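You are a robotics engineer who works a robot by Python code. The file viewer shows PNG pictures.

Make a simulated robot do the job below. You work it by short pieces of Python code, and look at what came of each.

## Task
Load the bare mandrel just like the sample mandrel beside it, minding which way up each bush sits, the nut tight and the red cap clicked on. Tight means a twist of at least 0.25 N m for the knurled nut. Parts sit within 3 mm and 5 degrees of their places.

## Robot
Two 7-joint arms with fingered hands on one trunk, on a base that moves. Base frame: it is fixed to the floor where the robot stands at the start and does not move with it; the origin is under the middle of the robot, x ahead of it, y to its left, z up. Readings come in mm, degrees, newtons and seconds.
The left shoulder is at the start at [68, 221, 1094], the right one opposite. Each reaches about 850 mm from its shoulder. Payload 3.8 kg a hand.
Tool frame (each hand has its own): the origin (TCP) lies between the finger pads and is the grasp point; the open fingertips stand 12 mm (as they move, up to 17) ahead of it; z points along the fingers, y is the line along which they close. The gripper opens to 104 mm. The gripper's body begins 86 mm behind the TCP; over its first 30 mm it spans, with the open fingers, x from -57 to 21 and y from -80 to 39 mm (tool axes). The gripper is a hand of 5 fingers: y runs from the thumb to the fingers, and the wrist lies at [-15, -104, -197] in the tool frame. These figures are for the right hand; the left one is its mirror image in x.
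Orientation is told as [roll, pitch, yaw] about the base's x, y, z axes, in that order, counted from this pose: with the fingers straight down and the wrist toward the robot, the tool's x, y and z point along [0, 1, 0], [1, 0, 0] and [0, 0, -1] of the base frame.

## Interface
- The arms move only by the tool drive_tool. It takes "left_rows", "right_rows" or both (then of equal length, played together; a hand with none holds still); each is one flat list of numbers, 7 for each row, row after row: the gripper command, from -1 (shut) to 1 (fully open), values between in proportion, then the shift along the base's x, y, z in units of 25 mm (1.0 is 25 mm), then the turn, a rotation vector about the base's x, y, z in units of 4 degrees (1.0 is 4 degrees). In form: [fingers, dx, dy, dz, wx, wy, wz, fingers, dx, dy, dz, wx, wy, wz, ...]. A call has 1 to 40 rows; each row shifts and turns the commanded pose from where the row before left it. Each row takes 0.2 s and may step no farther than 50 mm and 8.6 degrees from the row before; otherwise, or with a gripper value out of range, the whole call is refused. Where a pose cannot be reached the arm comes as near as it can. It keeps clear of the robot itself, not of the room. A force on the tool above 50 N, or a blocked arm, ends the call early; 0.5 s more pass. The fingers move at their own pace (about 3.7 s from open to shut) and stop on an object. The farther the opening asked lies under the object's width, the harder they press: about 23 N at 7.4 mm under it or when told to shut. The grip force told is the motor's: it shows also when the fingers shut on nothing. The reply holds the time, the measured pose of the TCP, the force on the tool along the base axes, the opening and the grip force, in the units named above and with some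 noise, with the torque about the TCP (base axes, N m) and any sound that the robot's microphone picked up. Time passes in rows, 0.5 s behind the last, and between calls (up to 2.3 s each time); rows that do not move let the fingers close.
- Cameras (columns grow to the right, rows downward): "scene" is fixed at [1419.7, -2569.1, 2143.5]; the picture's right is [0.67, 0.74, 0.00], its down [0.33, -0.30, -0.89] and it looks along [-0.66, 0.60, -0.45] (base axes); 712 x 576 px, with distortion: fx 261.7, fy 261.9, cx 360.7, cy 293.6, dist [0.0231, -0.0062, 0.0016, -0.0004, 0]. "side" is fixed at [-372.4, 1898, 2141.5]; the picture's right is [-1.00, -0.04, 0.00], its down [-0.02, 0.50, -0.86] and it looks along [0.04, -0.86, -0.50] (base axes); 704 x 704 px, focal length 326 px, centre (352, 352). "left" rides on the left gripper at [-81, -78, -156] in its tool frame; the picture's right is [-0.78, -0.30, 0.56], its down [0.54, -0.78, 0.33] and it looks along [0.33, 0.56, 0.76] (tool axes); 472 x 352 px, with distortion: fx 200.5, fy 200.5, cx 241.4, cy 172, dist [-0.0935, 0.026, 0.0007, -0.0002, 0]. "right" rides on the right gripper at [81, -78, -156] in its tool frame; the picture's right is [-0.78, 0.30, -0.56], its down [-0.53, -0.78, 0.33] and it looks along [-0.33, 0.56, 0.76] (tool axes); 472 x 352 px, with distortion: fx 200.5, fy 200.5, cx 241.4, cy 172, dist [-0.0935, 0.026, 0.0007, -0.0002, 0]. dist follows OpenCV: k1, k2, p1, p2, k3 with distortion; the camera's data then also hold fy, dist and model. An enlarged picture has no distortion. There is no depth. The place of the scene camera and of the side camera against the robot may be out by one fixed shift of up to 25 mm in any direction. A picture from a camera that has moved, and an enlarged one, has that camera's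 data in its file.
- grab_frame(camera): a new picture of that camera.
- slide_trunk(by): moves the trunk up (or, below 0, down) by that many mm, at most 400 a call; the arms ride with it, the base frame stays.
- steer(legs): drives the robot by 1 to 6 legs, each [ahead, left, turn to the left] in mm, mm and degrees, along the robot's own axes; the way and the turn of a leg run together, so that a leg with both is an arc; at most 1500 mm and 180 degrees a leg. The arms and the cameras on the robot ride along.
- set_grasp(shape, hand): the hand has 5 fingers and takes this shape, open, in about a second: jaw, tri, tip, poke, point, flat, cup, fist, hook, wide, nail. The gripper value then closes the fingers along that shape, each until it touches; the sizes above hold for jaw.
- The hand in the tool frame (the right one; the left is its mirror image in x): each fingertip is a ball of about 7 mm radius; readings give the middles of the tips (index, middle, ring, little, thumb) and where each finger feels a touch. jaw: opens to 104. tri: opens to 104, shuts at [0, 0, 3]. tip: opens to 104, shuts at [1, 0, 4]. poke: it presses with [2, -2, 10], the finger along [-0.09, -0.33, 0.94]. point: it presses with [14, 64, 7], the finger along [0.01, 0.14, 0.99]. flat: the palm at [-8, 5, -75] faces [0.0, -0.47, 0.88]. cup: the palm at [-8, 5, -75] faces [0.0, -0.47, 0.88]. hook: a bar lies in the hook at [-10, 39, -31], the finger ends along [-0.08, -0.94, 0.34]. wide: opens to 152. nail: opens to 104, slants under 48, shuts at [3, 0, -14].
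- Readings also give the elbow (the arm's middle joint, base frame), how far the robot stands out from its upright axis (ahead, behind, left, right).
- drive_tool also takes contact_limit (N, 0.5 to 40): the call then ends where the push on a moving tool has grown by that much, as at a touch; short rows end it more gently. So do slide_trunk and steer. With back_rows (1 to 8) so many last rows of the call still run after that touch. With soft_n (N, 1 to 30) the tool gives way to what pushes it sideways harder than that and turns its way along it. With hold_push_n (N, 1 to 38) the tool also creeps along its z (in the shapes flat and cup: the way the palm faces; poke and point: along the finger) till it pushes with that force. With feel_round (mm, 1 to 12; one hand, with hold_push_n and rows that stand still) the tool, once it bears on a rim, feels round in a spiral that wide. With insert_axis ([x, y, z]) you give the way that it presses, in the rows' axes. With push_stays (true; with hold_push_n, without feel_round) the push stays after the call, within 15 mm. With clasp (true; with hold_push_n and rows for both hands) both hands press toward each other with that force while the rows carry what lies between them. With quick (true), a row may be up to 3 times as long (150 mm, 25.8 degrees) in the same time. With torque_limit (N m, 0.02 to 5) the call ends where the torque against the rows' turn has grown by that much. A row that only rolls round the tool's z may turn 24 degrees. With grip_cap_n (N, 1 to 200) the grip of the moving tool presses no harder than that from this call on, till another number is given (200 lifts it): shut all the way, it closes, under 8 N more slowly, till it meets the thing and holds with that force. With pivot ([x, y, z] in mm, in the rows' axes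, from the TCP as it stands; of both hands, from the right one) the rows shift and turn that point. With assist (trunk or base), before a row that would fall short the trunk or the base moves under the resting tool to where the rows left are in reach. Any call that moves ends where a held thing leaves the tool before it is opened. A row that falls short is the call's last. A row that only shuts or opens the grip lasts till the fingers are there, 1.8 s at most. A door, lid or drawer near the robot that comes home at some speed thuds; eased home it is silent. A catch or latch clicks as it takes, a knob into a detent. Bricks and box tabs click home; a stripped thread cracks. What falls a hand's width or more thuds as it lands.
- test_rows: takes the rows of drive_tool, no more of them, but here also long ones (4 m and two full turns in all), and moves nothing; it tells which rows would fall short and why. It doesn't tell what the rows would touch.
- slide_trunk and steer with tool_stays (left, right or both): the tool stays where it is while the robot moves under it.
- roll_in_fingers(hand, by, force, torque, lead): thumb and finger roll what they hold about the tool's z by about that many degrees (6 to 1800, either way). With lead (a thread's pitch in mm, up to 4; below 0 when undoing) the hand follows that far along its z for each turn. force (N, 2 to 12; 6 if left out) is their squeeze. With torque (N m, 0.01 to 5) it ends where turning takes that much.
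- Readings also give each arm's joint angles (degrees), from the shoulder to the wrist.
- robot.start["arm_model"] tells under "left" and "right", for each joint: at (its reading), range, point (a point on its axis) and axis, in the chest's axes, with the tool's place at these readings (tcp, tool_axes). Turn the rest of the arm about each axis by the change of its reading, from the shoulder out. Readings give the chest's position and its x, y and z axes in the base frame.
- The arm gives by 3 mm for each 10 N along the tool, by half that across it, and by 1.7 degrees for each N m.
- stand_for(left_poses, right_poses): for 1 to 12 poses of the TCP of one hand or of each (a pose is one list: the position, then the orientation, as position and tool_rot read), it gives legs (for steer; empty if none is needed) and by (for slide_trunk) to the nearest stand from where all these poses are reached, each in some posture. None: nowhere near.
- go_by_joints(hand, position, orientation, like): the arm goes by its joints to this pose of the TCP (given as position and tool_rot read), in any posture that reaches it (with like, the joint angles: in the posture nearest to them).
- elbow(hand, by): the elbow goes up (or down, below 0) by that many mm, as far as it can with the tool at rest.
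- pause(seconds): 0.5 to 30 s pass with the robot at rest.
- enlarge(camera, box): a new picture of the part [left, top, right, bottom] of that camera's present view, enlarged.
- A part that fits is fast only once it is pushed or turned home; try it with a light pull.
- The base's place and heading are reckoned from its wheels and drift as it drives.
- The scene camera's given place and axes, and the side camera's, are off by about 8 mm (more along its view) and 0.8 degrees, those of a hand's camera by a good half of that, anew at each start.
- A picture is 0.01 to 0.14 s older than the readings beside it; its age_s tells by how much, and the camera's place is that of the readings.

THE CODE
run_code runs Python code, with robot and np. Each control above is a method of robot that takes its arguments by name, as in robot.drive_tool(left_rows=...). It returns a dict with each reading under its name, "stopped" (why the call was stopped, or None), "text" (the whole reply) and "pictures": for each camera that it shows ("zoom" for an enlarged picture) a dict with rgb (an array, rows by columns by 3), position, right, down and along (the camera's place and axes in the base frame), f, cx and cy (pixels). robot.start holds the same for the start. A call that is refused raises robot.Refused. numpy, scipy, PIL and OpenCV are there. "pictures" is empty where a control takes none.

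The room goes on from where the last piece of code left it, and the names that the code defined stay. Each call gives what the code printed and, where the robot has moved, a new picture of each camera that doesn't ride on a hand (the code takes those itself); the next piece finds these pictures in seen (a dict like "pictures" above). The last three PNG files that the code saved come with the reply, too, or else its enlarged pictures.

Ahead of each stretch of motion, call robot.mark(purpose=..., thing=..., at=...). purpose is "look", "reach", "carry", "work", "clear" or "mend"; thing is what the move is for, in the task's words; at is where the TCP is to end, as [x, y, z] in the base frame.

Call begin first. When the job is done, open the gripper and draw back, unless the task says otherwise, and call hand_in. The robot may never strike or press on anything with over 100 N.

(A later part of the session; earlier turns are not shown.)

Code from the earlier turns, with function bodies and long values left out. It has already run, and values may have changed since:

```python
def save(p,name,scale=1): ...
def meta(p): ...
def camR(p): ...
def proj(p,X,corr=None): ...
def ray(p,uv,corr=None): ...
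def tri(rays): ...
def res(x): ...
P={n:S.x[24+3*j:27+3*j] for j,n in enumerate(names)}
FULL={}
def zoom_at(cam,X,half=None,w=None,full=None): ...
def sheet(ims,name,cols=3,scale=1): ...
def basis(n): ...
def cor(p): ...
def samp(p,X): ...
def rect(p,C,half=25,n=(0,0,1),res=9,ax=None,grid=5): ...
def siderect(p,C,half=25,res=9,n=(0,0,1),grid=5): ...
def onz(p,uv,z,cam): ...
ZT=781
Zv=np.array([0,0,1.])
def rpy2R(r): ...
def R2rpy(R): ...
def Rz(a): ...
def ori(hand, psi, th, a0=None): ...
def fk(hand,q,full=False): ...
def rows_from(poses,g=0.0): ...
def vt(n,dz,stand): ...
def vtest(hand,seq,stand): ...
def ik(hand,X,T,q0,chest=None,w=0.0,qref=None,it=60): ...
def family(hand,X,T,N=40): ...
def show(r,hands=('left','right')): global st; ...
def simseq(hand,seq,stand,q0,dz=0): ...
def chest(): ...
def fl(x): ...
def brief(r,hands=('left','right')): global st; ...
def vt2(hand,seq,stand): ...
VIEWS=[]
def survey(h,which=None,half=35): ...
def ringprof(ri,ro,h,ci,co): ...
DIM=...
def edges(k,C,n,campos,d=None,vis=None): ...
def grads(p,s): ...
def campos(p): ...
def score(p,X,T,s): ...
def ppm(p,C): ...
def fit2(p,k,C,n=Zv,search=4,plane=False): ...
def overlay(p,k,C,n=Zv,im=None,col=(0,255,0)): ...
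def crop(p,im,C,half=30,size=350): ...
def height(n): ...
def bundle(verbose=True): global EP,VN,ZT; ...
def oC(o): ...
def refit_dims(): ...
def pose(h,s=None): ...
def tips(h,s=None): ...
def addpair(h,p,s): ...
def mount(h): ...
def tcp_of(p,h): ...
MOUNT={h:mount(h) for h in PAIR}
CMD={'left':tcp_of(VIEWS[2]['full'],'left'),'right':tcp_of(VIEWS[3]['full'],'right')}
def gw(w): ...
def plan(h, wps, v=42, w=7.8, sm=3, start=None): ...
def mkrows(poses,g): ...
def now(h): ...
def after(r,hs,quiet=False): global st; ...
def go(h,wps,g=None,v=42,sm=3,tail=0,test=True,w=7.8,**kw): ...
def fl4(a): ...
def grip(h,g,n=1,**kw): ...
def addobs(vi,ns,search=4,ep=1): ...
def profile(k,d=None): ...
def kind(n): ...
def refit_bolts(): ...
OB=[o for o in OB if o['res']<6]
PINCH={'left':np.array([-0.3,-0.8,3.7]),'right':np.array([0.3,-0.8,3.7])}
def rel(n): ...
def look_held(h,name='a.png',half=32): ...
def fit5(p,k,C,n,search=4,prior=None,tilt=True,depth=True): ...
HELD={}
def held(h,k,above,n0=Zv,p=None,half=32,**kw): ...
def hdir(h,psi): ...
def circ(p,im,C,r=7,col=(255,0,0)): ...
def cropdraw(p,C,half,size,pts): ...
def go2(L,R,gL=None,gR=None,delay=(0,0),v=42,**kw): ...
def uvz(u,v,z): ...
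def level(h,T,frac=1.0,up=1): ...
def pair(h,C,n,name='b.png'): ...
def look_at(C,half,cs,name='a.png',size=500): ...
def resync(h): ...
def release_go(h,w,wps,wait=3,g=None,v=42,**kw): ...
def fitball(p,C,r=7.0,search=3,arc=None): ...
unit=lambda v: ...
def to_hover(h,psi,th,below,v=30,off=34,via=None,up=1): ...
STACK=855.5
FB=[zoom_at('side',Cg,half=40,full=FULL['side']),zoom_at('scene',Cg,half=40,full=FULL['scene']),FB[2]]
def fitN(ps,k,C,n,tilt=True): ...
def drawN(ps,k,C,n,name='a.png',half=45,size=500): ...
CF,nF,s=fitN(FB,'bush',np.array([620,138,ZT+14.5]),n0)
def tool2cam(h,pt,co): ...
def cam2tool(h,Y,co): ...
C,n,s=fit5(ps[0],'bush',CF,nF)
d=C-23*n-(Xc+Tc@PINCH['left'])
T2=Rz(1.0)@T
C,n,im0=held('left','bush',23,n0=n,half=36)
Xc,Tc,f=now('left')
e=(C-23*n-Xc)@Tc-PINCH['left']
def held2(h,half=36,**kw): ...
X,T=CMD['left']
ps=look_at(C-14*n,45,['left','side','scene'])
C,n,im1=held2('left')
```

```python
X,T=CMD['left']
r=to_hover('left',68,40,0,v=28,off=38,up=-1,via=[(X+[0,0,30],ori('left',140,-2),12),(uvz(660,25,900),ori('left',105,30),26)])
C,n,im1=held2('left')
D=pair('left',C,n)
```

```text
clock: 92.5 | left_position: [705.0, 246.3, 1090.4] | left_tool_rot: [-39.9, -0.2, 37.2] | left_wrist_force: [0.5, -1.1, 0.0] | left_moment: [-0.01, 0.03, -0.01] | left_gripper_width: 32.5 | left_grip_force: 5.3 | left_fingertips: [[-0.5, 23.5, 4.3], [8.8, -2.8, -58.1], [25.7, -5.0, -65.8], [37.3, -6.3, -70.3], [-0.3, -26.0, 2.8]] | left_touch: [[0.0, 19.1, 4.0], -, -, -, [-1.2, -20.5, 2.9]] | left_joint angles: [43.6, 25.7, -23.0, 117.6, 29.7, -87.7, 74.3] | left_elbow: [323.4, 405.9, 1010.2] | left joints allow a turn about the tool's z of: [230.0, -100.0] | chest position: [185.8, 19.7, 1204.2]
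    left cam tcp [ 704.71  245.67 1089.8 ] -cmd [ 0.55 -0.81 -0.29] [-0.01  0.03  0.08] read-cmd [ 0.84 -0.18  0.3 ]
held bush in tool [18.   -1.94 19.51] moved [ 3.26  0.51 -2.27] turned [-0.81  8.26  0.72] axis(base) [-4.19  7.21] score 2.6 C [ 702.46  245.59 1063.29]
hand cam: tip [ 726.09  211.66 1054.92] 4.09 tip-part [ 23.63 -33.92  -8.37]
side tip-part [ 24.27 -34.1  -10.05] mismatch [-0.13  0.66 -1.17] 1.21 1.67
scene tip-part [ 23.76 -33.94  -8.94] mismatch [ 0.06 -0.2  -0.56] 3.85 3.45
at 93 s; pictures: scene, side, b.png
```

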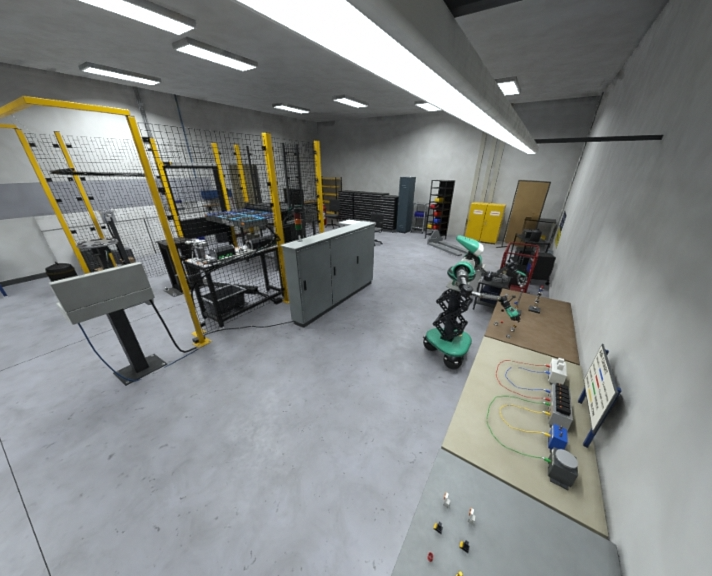

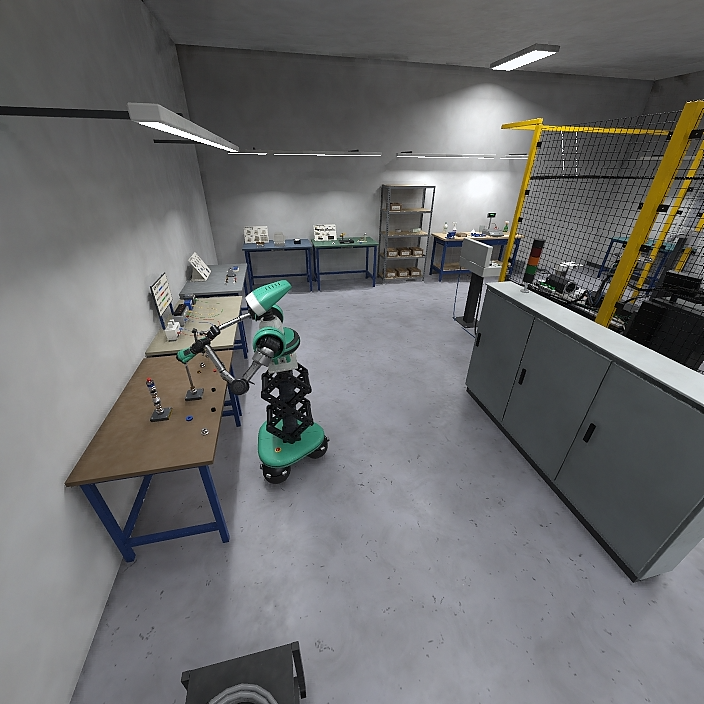

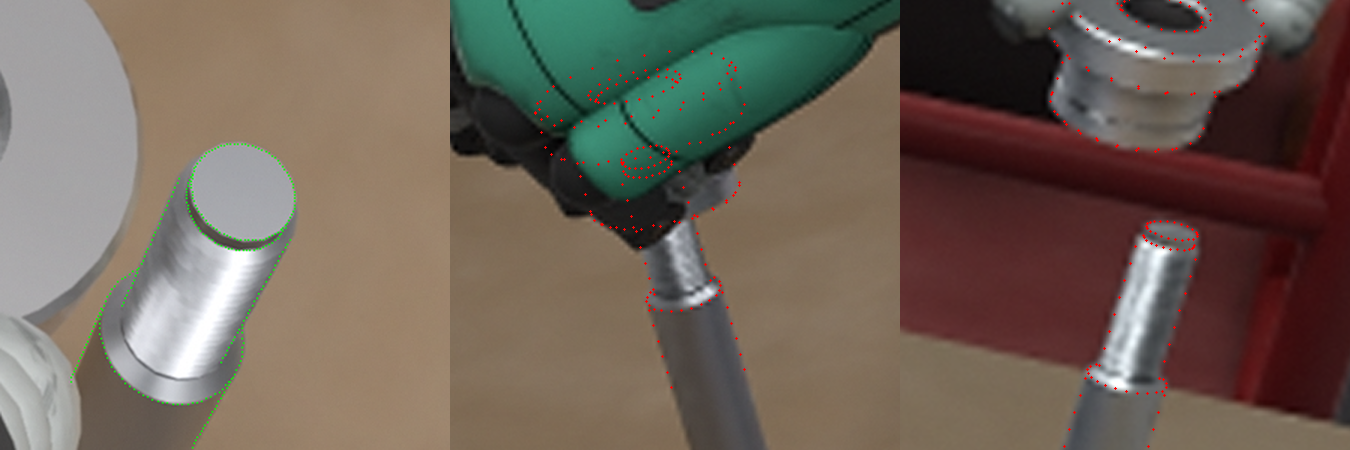

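```python
def over(h,d,dz,frac=1.0,up=1):
    X,T=CMD[h];Xc,Tc,f=now(h);dR=level(h,Tc,frac,up)@Tc.T;c=Tc@HELD[h][1]
    return X+c-dR@c+np.r_[d[:2],dz],dR@T
X2,T2=over('left',D[2],-4,1.12,-1)
r=go('left',[(X2,T2)],v=16,sm=2,w=4)
C,n,im1=held2('left')
ps=[zoom_at('left',C+[0,0,14],half=36),zoom_at('scene',C,half=40,full=FULL['scene']),zoom_at('side',C,half=40,full=FULL['side'])]
A,s1=fit2(ps[1],'bush',C,n);B,s2=fit2(ps[1],'top',P['top']);print('scene mismatch',(B-P['top'])-(A-C),'tip-part',P['top']-C,s1,s2)
drawN(ps,'bush',C,n)
```

```text
clock: 93.7 | left_position: [725.6, 214.2, 1086.5] | left_tool_rot: [-49.3, 0.9, 37.2] | left_wrist_force: [-0.3, 0.5, -1.5] | left_moment: [0.0, 0.02, 0.01] | left_gripper_width: 32.5 | left_grip_force: 5.8 | left_fingertips: [[-0.5, 23.5, 4.3], [8.8, -2.8, -58.1], [25.7, -5.0, -65.8], [37.3, -6.3, -70.3], [-0.3, -26.0, 2.8]] | left_touch: [[0.3, 19.7, 4.3], -, -, -, [-0.9, -20.1, 3.2]] | left_joint angles: [39.8, 21.3, -23.2, 116.0, 26.9, -78.8, 77.9] | left_elbow: [319.2, 384.6, 987.6] | left joints allow a turn about the tool's z of: [230.0, -100.0] | chest position: [185.7, 19.9, 1204.2]
    left cam tcp [ 726.69  215.53 1085.96] -cmd [ 0.94 -0.76  0.05] [ 0.05 -0.08 -0.02] read-cmd [-0.15 -2.09  0.59]
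held bush in tool [18.5  -1.99 18.91] moved [ 0.5  -0.05 -0.6 ] turned [-0.17  1.71  0.15] axis(base) [-0.23  0.69] score 2.7 C [ 726.15  212.32 1059.63]
scene mismatch [ 0.75 -0.05 -0.58] tip-part [ 0.79  0.41 -4.71] 3.8026391715401227 2.759493615869945
at 94 s; pictures: scene, side, a.png
```

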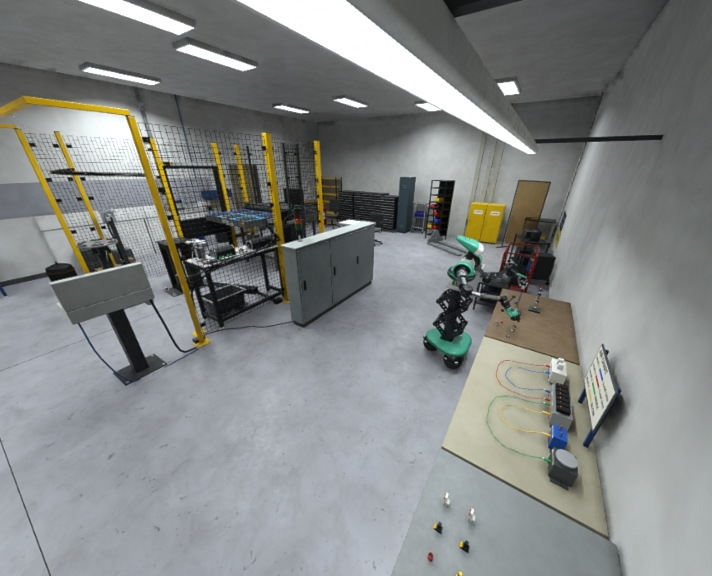

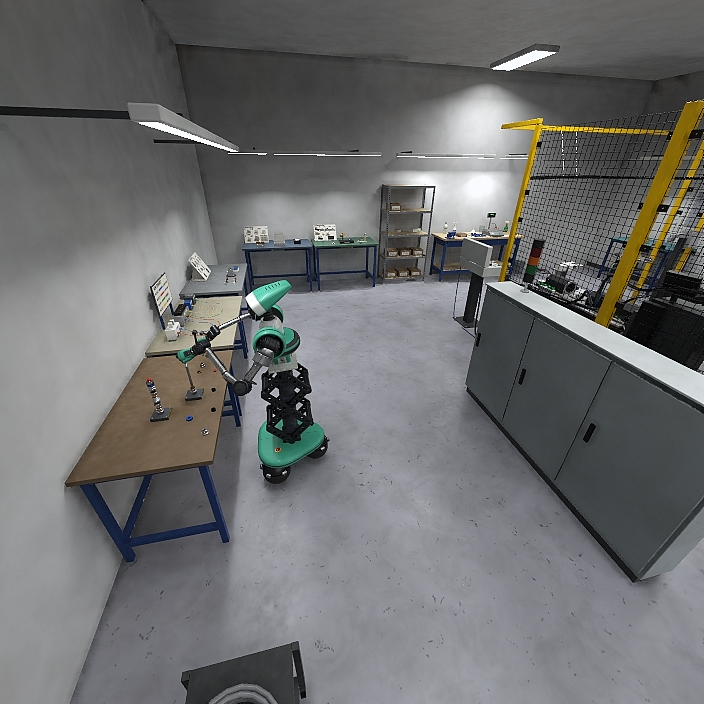

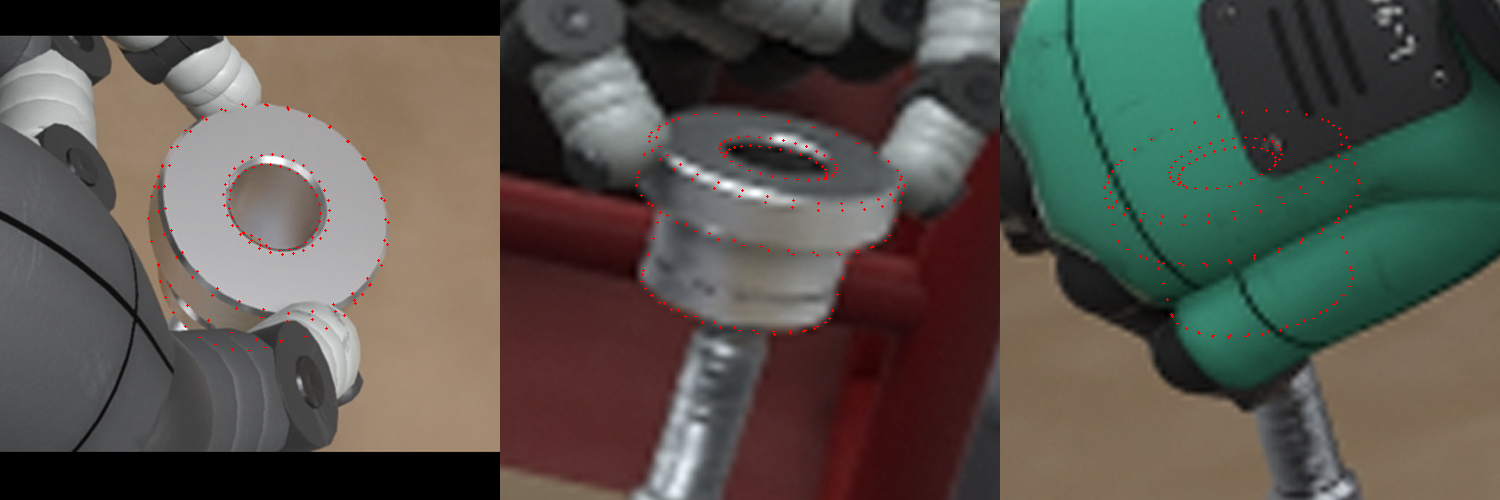

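```python
X,T=CMD['left'];d=np.array([1.1,0.1,0])
r=go('left',[(X+d+[0,0,-3],None),(X+d+[0,0,-35],None)],v=5,sm=1,contact_limit=2.5)
C,n,im1=held2('left')
D=pair('left',C,n)
```

```text
clock: 95.7 | left_position: [726.9, 216.0, 1050.6] | left_tool_rot: [-49.3, 0.8, 37.2] | left_wrist_force: [0.9, 0.5, -0.4] | left_moment: [0.0, 0.01, 0.0] | left_gripper_width: 32.5 | left_grip_force: 5.5 | left_fingertips: [[-0.5, 23.5, 4.3], [8.8, -2.8, -58.1], [25.7, -5.0, -65.8], [37.3, -6.3, -70.3], [-0.3, -26.0, 2.8]] | left_touch: [[0.4, 19.3, 4.3], -, -, -, [-0.9, -20.4, 3.2]] | left_joint angles: [35.1, 21.9, -23.7, 115.4, 25.1, -73.7, 77.2] | left_elbow: [300.9, 378.2, 978.6] | left joints allow a turn about the tool's z of: [50.0, -110.0] | chest position: [185.7, 19.8, 1204.2]
    left cam tcp [ 726.89  215.18 1050.04] -cmd [ 0.04 -1.21 -0.87] [-0.04 -0.01  0.04] read-cmd [ 0.05 -0.39 -0.31]
held bush in tool [18.46 -1.99 18.81] moved [-0.04  0.   -0.1 ] turned [ 0.14 -0.08 -0.17] axis(base) [-0.43  0.4 ] score 2.86 C [ 726.3   211.97 1023.82]
hand cam: tip [ 725.01  213.3  1054.92] 3.57 tip-part [-1.29  1.33 31.1 ]
side tip-part [ 3.05  0.69 22.63] mismatch [ 0.64  4.07 -5.73] 1.03 1.02
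scene tip-part [-0.89  1.75 32.11] mismatch [1.17 0.86 1.51] 3.15 1.99
at 96 s; pictures: scene, side, b.png
```

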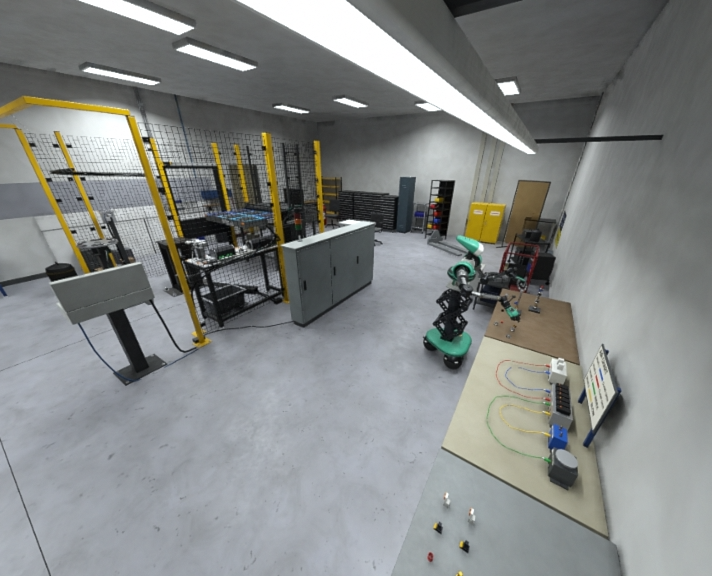

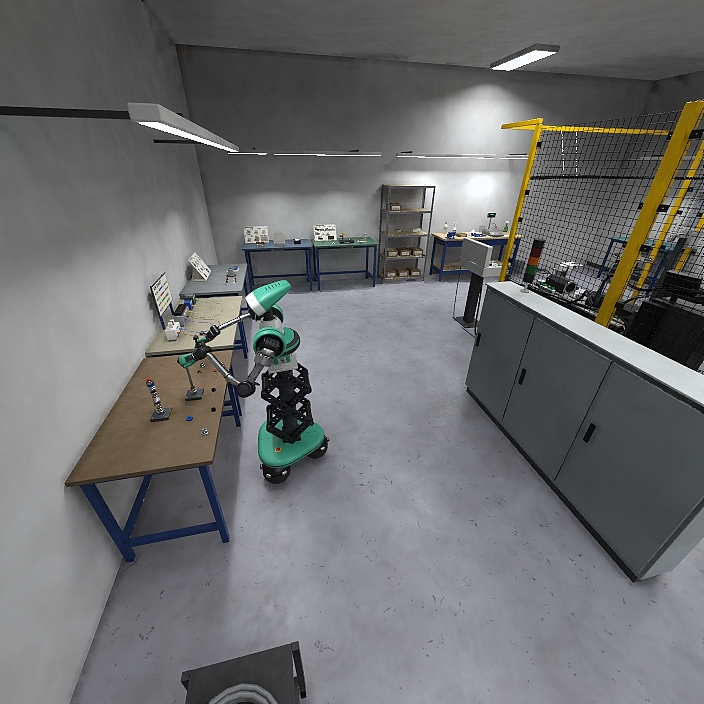

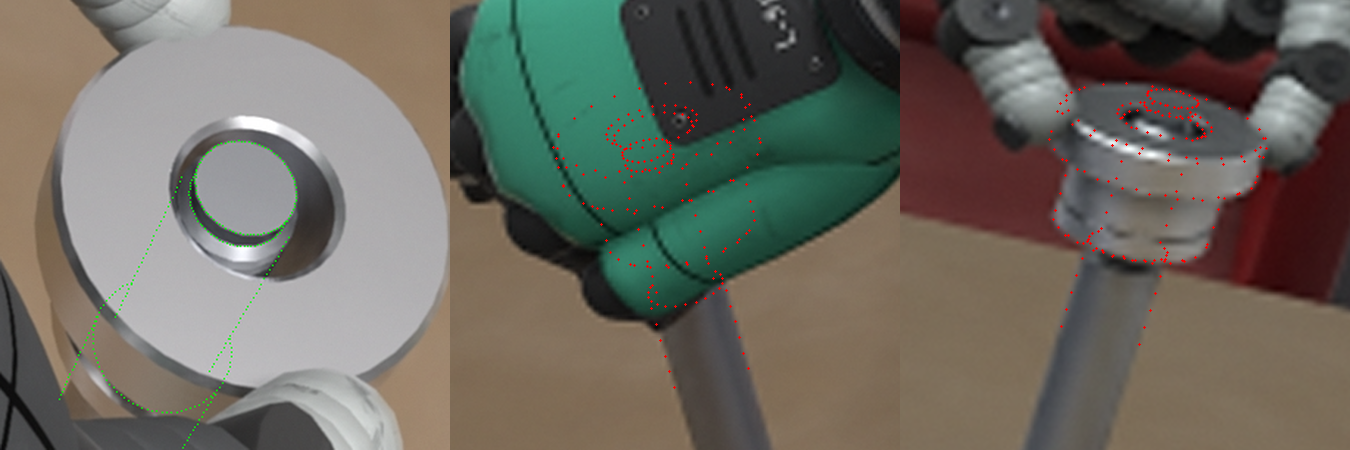

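```python
def slide_down(h,d,total,first=16):
    X,T=CMD[h];d=np.r_[d[:2],0]
    r=go(h,[(X+d+[0,0,-1.5],None,2),(X+d+[0,0,-first],None)],v=4,sm=1,contact_limit=2.5)
    if r['stopped']: return r
    X,T=CMD[h];rest=total-first
    return go(h,[(X+[0,0,-rest+9],None,14),(X+[0,0,-rest],None,4)],sm=2)
r=slide_down('left',[-1.2,1.3],167.5)
C,n,im1=held2('left')
ps=look_at(C,50,['left','side','scene'])
```

```text
clock: 97.4 | left_position: [726.4, 217.4, 1034.5] | left_tool_rot: [-49.3, 0.8, 37.2] | left_wrist_force: [0.1, -0.5, -1.6] | left_moment: [-0.01, 0.0, 0.01] | left_gripper_width: 34.4 | left_grip_force: 6.0 | left_fingertips: [[0.5, 24.2, 4.2], [8.8, -2.8, -58.1], [25.7, -5.0, -65.8], [37.3, -6.3, -70.3], [-1.6, -26.0, 3.0]] | left_touch: [[-0.2, 19.2, 3.5], -, -, -, [-0.6, -19.9, 3.2]] | left_joint angles: [32.9, 22.3, -23.8, 115.1, 24.5, -71.3, 76.7] | left_elbow: [291.1, 377.9, 971.8] | left joints allow a turn about the tool's z of: [50.0, -110.0] | chest position: [185.8, 19.8, 1204.2]
    left cam tcp [ 727.07  217.08 1035.03] -cmd [ 1.42 -0.6   0.12] [ 0.02 -0.18 -0.01] read-cmd [ 0.75 -0.29 -0.41]
clock: 100.8 | left_position: [725.6, 216.4, 883.3] | left_tool_rot: [-49.3, 0.9, 37.2] | left_wrist_force: [-0.9, 1.4, -1.6] | left_moment: [-0.02, 0.02, 0.01] | left_gripper_width: 32.4 | left_grip_force: 5.1 | left_fingertips: [[0.2, 22.9, 4.1], [8.8, -2.8, -58.1], [25.7, -5.0, -65.8], [37.3, -6.3, -70.3], [-1.6, -26.0, 3.0]] | left_touch: [[0.1, 19.3, 4.3], -, -, -, [-0.6, -19.2, 2.7]] | left_joint angles: [19.6, 22.9, -28.0, 103.8, 17.5, -47.7, 75.1] | left_elbow: [238.6, 367.1, 943.1] | left joints allow a turn about the tool's z of: [340.0, -140.0] | chest position: [185.7, 19.8, 1204.3]
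    left cam tcp [726.7  216.06 882.81] -cmd [ 1.05 -1.63 -0.6 ] [-0.09 -0.16 -0.11] read-cmd [-0.05 -1.29 -0.11]
held bush in tool [18.48 -2.71 18.71] moved [ 0.02 -0.72 -0.1 ] turned [ 0.98  0.1  -1.16] axis(base) [-1.55 -0.48] score 2.39 C [725.54 212.47 856.65]
at 101 s; pictures: scene, side, a.png
```

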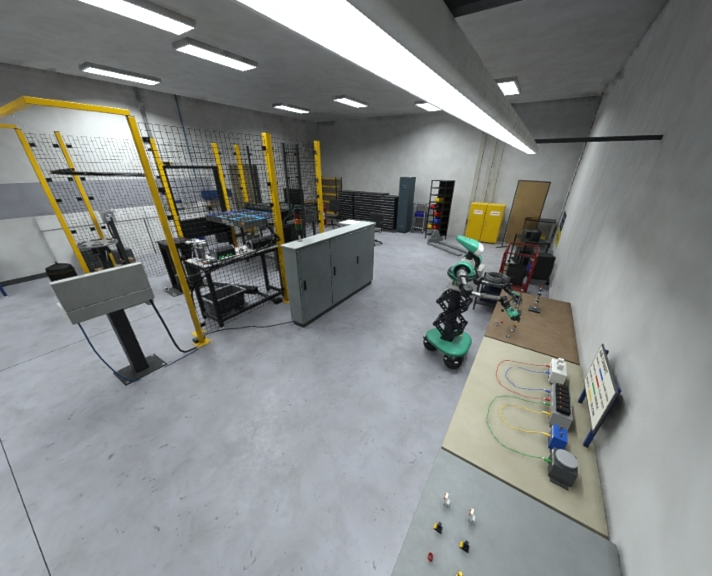

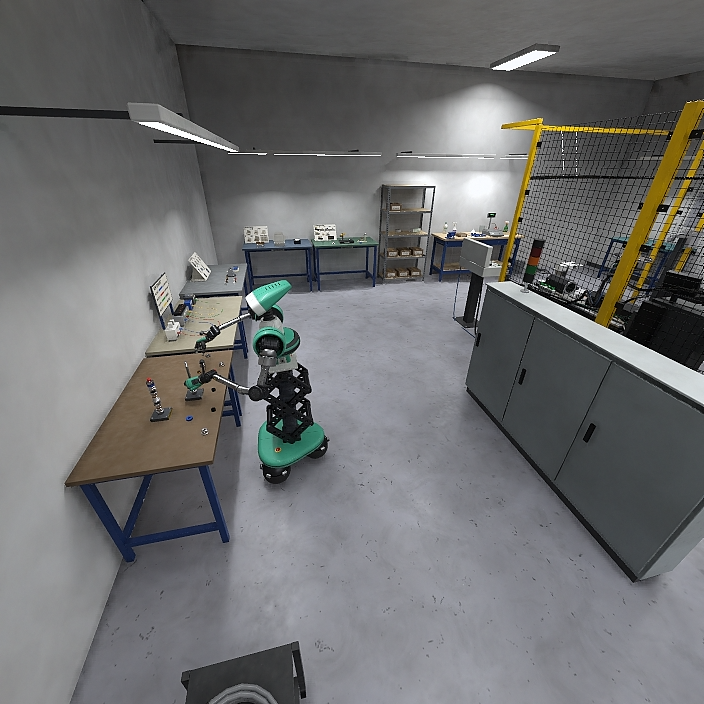

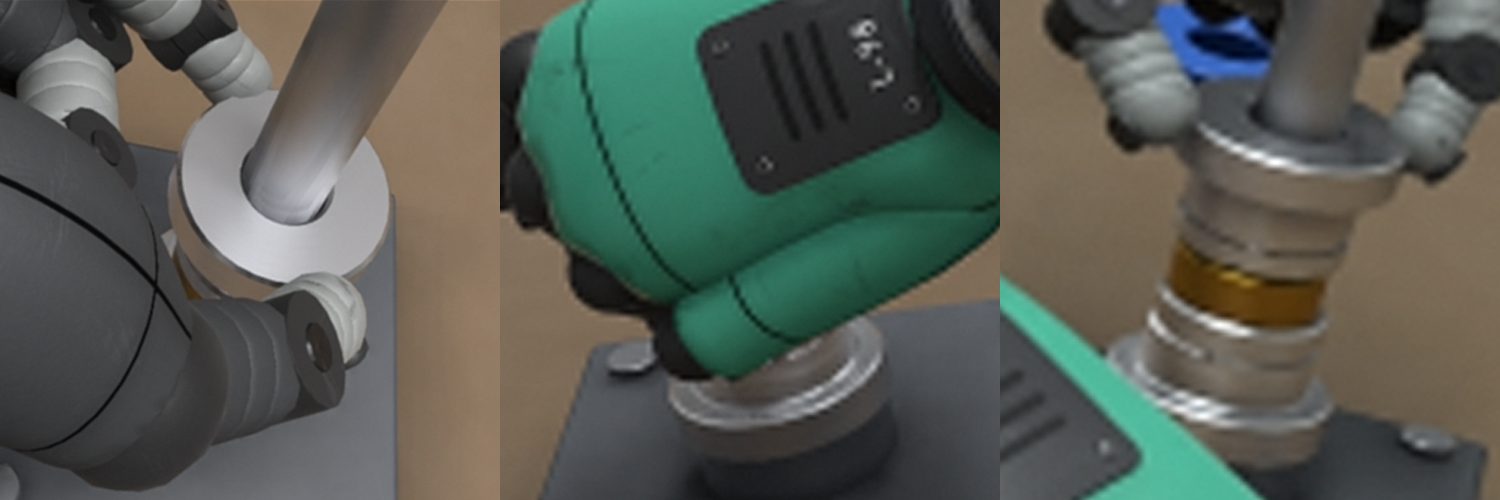

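```python
STACK=883.7
OB=[o for o in OB if o['n']!='kA']
p=zoom_at('scene',P['kA'],half=40,full=FULL['scene']);C,s=fit2(p,'black',P['kA'],plane=True,search=6);print(C-P['kA'],s)
p=VIEWS[5]['z']['kA'];p=FB[2];C2,s=fit2(p,'black',P['kA'],plane=True,search=6);print(C2-P['kA'],s)
OB.append(dict(v=5,ep=1,n='kA',p=p,uv=proj(p,C2,cor(p))[0]));P['kA']=C2
X,T=CMD['left'];hd=hdir('left',68)
T2=ori('left',72,35);G=P['kA']-[0,0,6]-T2@PINCH['left']
robot.mark(purpose='clear',thing='second bush',at=fl(X-50*hd))
ps_=plan('left',[(X-30*hd+[0,0,4],None,16)])
r=release_go('left',58,[(X-42*hd+[0,0,4],None,16),(uvz(675,48,870),None,25),(G+[0,0,28],T2,25)],wait=4,g=gw(44))
def aim(h,k,C0,below,**kw):
    Xc,Tc,f=now(h);p=zoom_at(h,C0-[0,0,6],half=32,full=f);C,n,s=fit5(p,k,C0,Zv,tilt=False,search=6)
    d=C-[0,0,below]-(Xc+Tc@PINCH[h]);print('part',C,'vs map',C-C0,'score',round(s,2),'move',d)
    sheet([crop(p,overlay(p,k,C),C,28,400),f],'b.png',cols=2);return d
d=aim('left','black',P['kA'],6)
```

```text
[ 0.31 -0.81  0.  ] 4.317012833148244
[ 0.81 -1.02  0.  ] 4.4010634730380165
clock: 105.4 | left_position: [626.9, 149.5, 824.0] | left_tool_rot: [-34.8, -0.2, 33.3] | left_wrist_force: [0.5, 0.1, -0.4] | left_moment: [-0.02, -0.01, -0.01] | left_gripper_width: 43.0 | left_grip_force: 0.0 | left_fingertips: [[-0.7, 29.7, 5.6], [9.3, -3.8, -47.0], [25.1, -6.7, -55.1], [35.8, -9.4, -62.0], [-0.2, -29.8, 3.2]] | left_joint angles: [6.7, 21.0, -35.7, 116.2, -1.9, -59.1, 75.7] | left_elbow: [177.1, 339.9, 922.5] | left joints allow a turn about the tool's z of: [350.0, -70.0] | chest position: [185.7, 20.0, 1205.2]
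    left cam tcp [626.41 150.14 823.96] -cmd [-0.76 -0.32 -1.15] [ 0.3  -0.01 -0.03] read-cmd [-0.27 -0.96 -1.12]
part [623.29 150.15 800.55] vs map [-2.92  1.49 -0.41] score 3.91 move [ -2.16   1.8  -27.65]
at 105 s; pictures: scene, side, b.png
```

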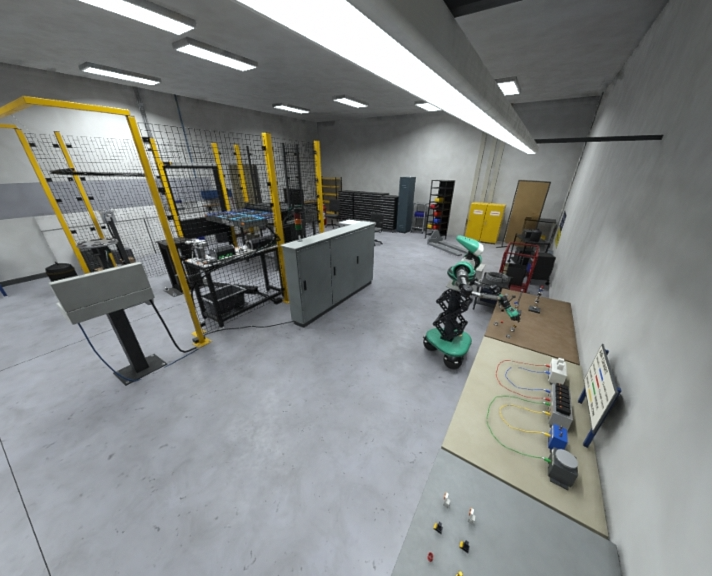

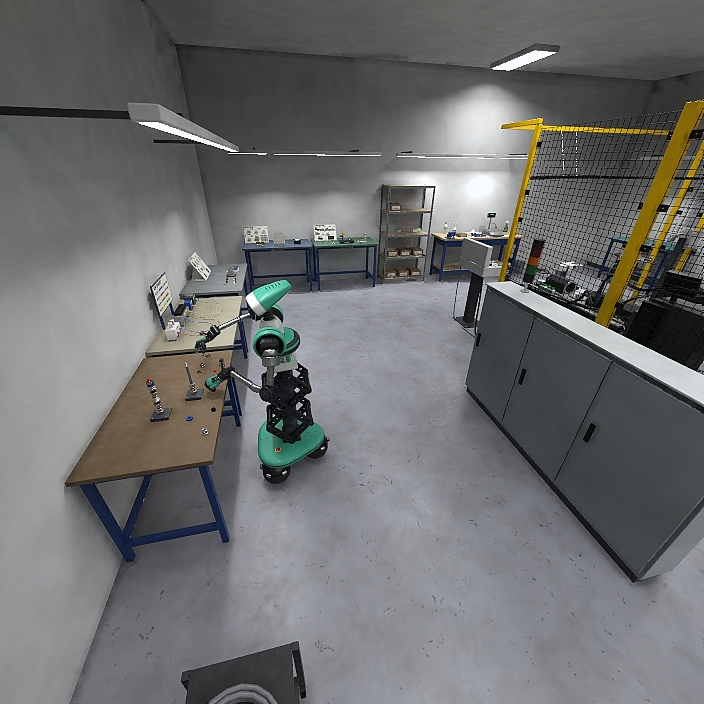

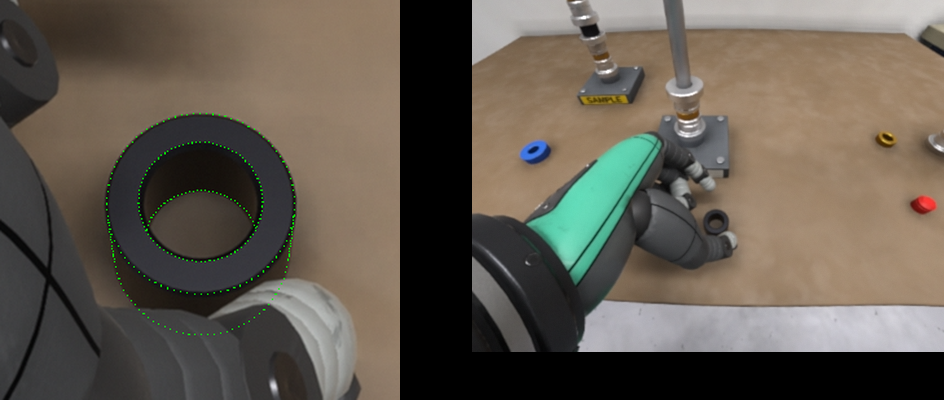

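```python
X,T=CMD['left']
robot.mark(purpose='reach',thing='black spacer',at=fl(X+d))
r=go('left',[(X+d+[0,0,.5],None)],v=14,sm=2)
r=grip('left',-1,grip_cap_n=4)
C,n,im0=held('left','black',6);Xc,Tc,f=now('left');print('pinch-part',Xc+Tc@PINCH['left']-C)
ps=look_at(C,40,['left','side','scene'])
```

```text
clock: 106.5 | left_position: [626.2, 151.2, 796.7] | left_tool_rot: [-34.8, -0.1, 33.3] | left_wrist_force: [0.1, -0.7, -0.3] | left_moment: [-0.01, 0.03, 0.0] | left_gripper_width: 43.0 | left_grip_force: 0.1 | left_fingertips: [[-0.7, 29.7, 5.6], [9.3, -3.8, -47.0], [25.1, -6.7, -55.1], [35.8, -9.4, -62.0], [-0.2, -29.8, 3.2]] | left_joint angles: [5.1, 20.9, -35.8, 112.6, -3.3, -54.4, 76.3] | left_elbow: [170.9, 334.7, 921.1] | left joints allow a turn about the tool's z of: [350.0, -70.0] | chest position: [185.6, 20.0, 1205.1]
    left cam tcp [624.98 150.61 797.86] -cmd [-0.04 -1.66 -0.11] [ 0.14 -0.06 -0.07] read-cmd [ 1.19 -1.07 -1.27]
clock: 108.0 | left_position: [626.2, 151.1, 796.9] | left_tool_rot: [-34.8, -0.1, 33.3] | left_wrist_force: [-0.2, -1.0, -0.5] | left_mean force: [0.42, 0.15, 0.12] | left_moment: [0.0, 0.0, 0.0] | left_gripper_width: 19.7 | left_grip_force: 4.3 | left_fingertips: [[-0.3, 14.9, 4.9], [8.8, -3.1, -51.1], [25.7, -7.5, -60.6], [36.6, -7.8, -65.8], [-0.4, -22.4, 3.3]] | left_touch: [[-1.0, 9.9, 5.8], -, -, -, [0.3, -15.1, 3.1]] | left_joint angles: [5.1, 20.9, -35.8, 112.6, -3.3, -54.5, 76.3] | left_elbow: [170.9, 334.7, 921.1] | left joints allow a turn about the tool's z of: [350.0, -70.0] | chest position: [185.7, 20.0, 1205.1]
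    left cam tcp [624.99 150.51 797.97] -cmd [-0.02 -1.75  0.  ] [ 0.14 -0.06 -0.06] read-cmd [ 1.19 -1.17 -1.07]
held black top centre in tool [-1.88 -4.61 -1.57] axis(base) deg [1.24 0.13] score 3.74 C [621.49 147.44 800.32]
pinch-part [ 2.54  1.26 -4.11]
at 108 s; pictures: scene, side, a.png
```

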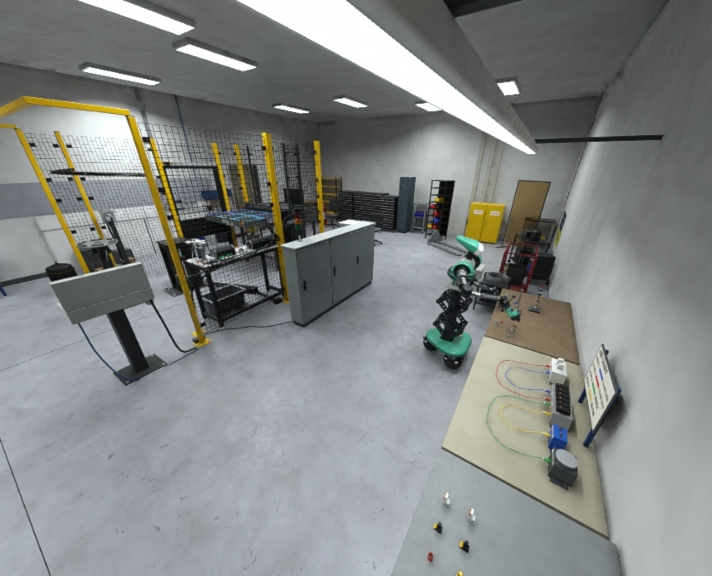

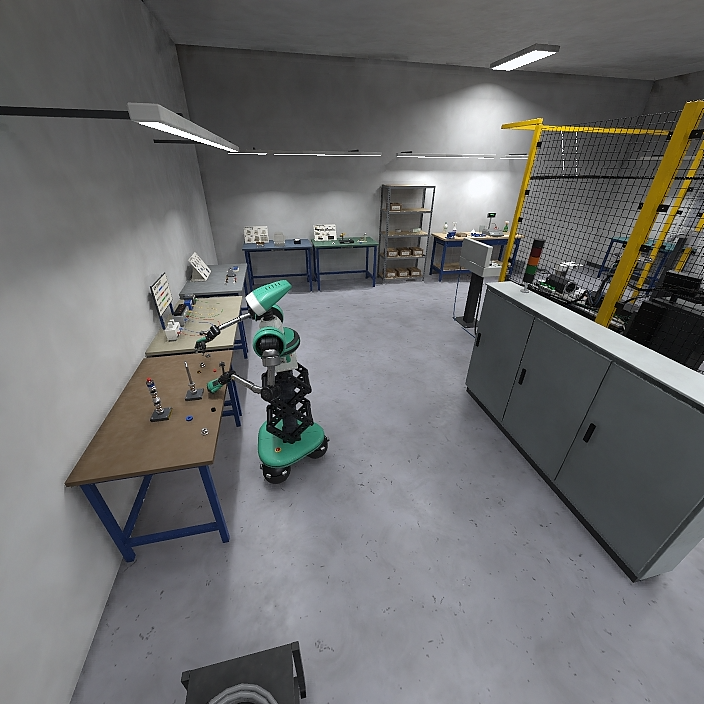

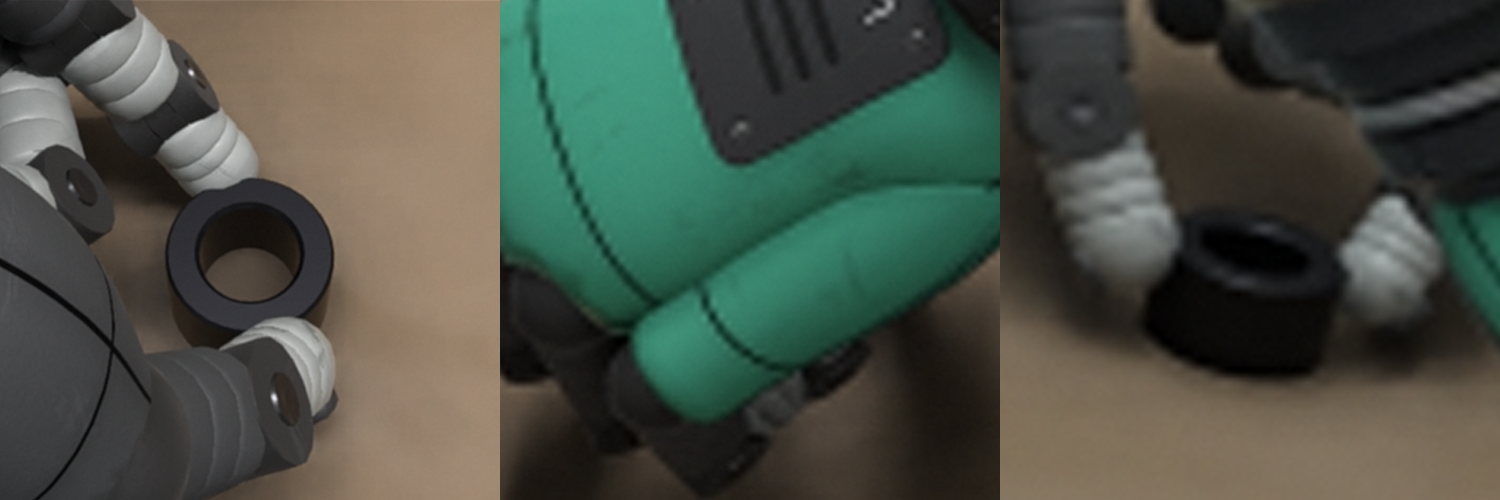

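```python
X,T=CMD['left']
robot.mark(purpose='carry',thing='black spacer',at=fl(np.r_[P['top'][:2],STACK+16]))
r=go('left',[(X+[0,0,8],None)],v=5,sm=1.5)
old=HELD['left'];C,n,im1=held2('left',half=28)
assert np.linalg.norm(old[1]-HELD['left'][1])<1.5 and np.degrees(np.linalg.norm(old[2]-HELD['left'][2]))<3
r=to_hover('left',68,35,18,v=32,via=[(uvz(655,50,900),None)])
C,n,im1=held2('left',half=28)
D=pair('left',C,n)
```

```text
clock: 109.1 | left_position: [624.2, 150.8, 804.9] | left_tool_rot: [-34.8, -0.1, 33.3] | left_wrist_force: [-0.1, 0.1, -0.4] | left_moment: [-0.01, -0.03, -0.01] | left_gripper_width: 19.1 | left_grip_force: 4.2 | left_fingertips: [[-0.3, 14.9, 4.9], [8.6, -2.7, -55.1], [24.7, -6.5, -61.9], [36.6, -7.0, -68.3], [-0.4, -22.4, 3.3]] | left_touch: [[-1.1, 10.0, 5.4], -, -, -, [-1.2, -16.4, 3.0]] | left_joint angles: [5.3, 21.0, -35.6, 113.8, -2.9, -55.8, 76.0] | left_elbow: [171.1, 336.2, 920.7] | left joints allow a turn about the tool's z of: [350.0, -70.0] | chest position: [185.7, 20.0, 1205.1]
    left cam tcp [626.57 150.89 804.34] -cmd [ 1.56 -1.37 -1.62] [ 0.07 -0.07  0.02] read-cmd [-0.81 -1.47 -1.07]
held black in tool [-2.63 -5.4  -3.06] moved [-0.75 -0.8  -1.49] turned [ 1.5   0.37 -1.06] axis(base) [2.97 0.9 ] score 3.57 C [622.27 147.59 808.35]
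Traceback (most recent call last):
  File "code59", line 6, in <module>
    assert np.linalg.norm(old[1]-HELD['left'][1])<1.5 and np.degrees(np.linalg.norm(old[2]-HELD['left'][2]))<3
           ^^^^^^^^^^^^^^^^^^^^^^^^^^^^^^^^^^^^^^^^^^^^^^^^^^^^^^^^^^^^^^^^^^^^^^^^^^^^^^^^^^^^^^^^^^^^^^^^^^^
AssertionError
at 109 s; pictures: scene, side, 534_zoom.png
```

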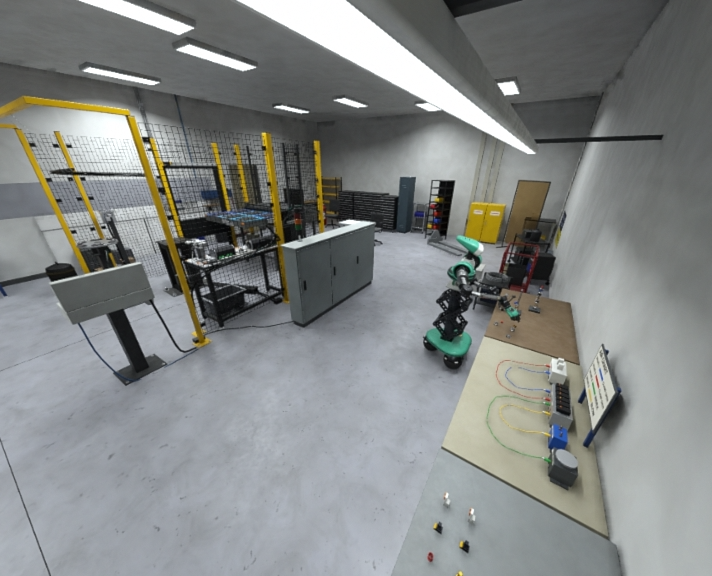

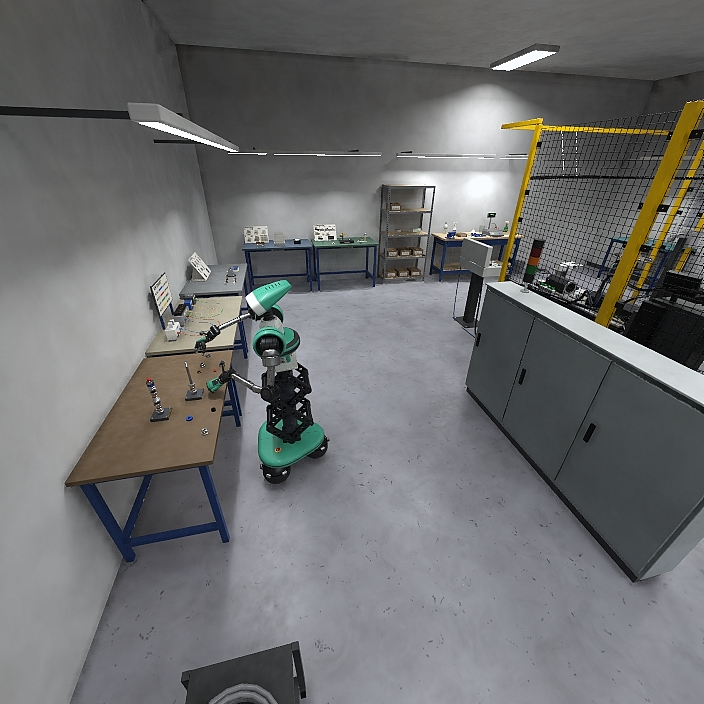

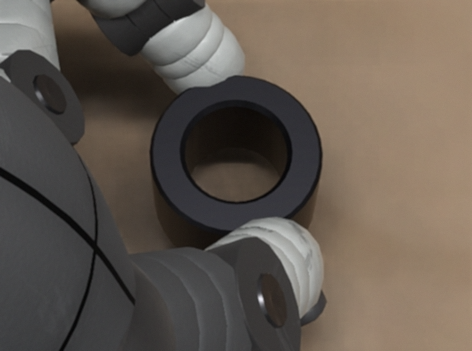

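```python
def steady(h,old,lim=.8,deg=3):
    dd=HELD[h][1]-old[1];w=unit(HELD[h][1]-MOUNT[h][0]);dd=dd-w*(dd@w)
    assert np.linalg.norm(dd)<lim and np.degrees(np.linalg.norm(old[2]-HELD[h][2]))<deg,(dd,)
old=HELD['left'];C,n,im1=held2('left',half=28);steady('left',old,.3,1.5)
r=to_hover('left',68,35,18,v=32,via=[(uvz(655,50,900),None)])
C,n,im1=held2('left',half=28)
D=pair('left',C,n)
```

```text
held black in tool [-3.35 -6.17 -4.67] moved [-0.72 -0.77 -1.61] turned [ 2.36  0.41 -1.68] axis(base) [5.61 2.15] score 3.62 C [621.45 147.44 810.08]
Traceback (most recent call last):
  File "code60", line 5, in <module>
    old=HELD['left'];C,n,im1=held2('left',half=28);steady('left',old,.3,1.5)
                                                   ~~~~~~^^^^^^^^^^^^^^^^^^^
  File "code60", line 4, in steady
    assert np.linalg.norm(dd)<lim and np.degrees(np.linalg.norm(old[2]-HELD[h][2]))<deg,(dd,)
           ^^^^^^^^^^^^^^^^^^^^^^^^^^^^^^^^^^^^^^^^^^^^^^^^^^^^^^^^^^^^^^^^^^^^^^^^^^^^
AssertionError: (array([ 0.09, -0.02, -0.03]),)
at 109 s; pictures: 537_zoom.png
```

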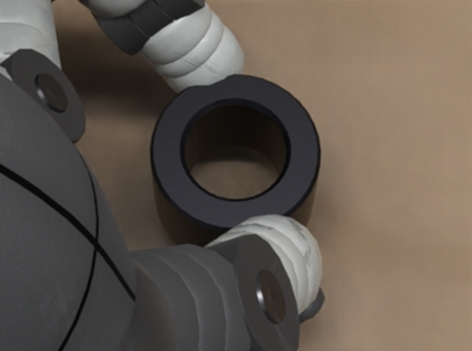

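```python
DIM['black']=[8.0,13.25,18,0.62,0.5]
Xc,Tc,f=now('left')
C,n,im0=held('left','black',5,half=28)
p=zoom_at('scene',C,half=30,full=FULL['scene']);print(fit5(p,'black',C,n,depth=False))
drawN([zoom_at('left',C,half=28),p],'black',C,n,half=28)
```

```text
held black top centre in tool [-2.6  -5.76 -3.27] axis(base) deg [-0.42  0.05] score 3.69 C [621.89 147.52 808.5 ]
(array([622.9 , 147.72, 808.33]), array([0.02, 0.14, 0.99]), np.float64(3.206394969568704))
at 109 s; pictures: a.png
```

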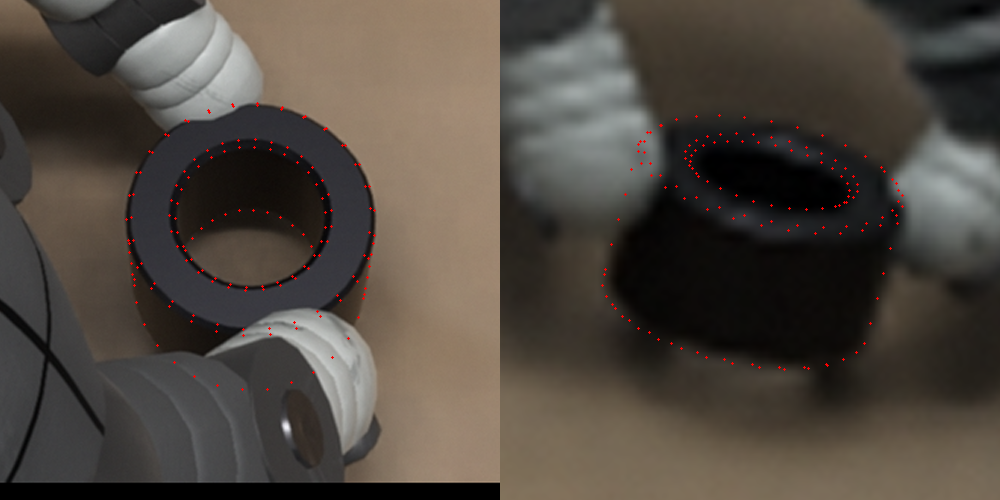

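```python
r=to_hover('left',68,35,18,v=32,via=[(uvz(655,50,900),None)])
C,n,im1=held2('left',half=28);sheet([im1],'a.png',cols=1)
D=pair('left',C,n)
```

```text
clock: 112.4 | left_position: [711.3, 243.4, 1077.6] | left_tool_rot: [-34.7, 0.3, 37.3] | left_wrist_force: [0.2, -0.4, 0.1] | left_moment: [-0.02, 0.01, 0.02] | left_gripper_width: 19.1 | left_grip_force: 3.8 | left_fingertips: [[-0.3, 14.9, 4.9], [8.6, -2.7, -55.1], [24.7, -6.5, -61.9], [36.6, -7.0, -68.3], [-0.4, -22.4, 3.3]] | left_touch: [[-1.1, 10.4, 4.5], -, -, -, [-0.1, -15.5, 3.9]] | left_joint angles: [44.8, 20.9, -23.8, 114.3, 25.1, -92.3, 69.9] | left_elbow: [336.2, 383.2, 1007.4] | left joints allow a turn about the tool's z of: [230.0, -100.0] | chest position: [185.7, 20.1, 1204.9]
    left cam tcp [ 711.42  241.85 1077.7 ] -cmd [ 0.68 -1.62 -0.03] [-0.02  0.07  0.01] read-cmd [ 0.56 -0.07 -0.13]
held black in tool [-2.45 -5.58 -3.06] moved [0.14 0.18 0.21] turned [-0.67 -0.08  0.46] axis(base) [-0.62 -0.41] score 4.23 C [ 707.17  238.25 1081.64]
hand cam: tip [ 726.77  212.3  1054.92] 4.0 tip-part [ 19.61 -25.95 -26.72]
side tip-part [ 20.01 -25.89 -26.93] mismatch [0.54 0.33 0.02] 1.22 1.67
scene tip-part [ 18.56 -26.3  -24.27] mismatch [-1.27  0.49  2.11] 2.68 3.03
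at 112 s; pictures: scene, side, a.png, b.png
```

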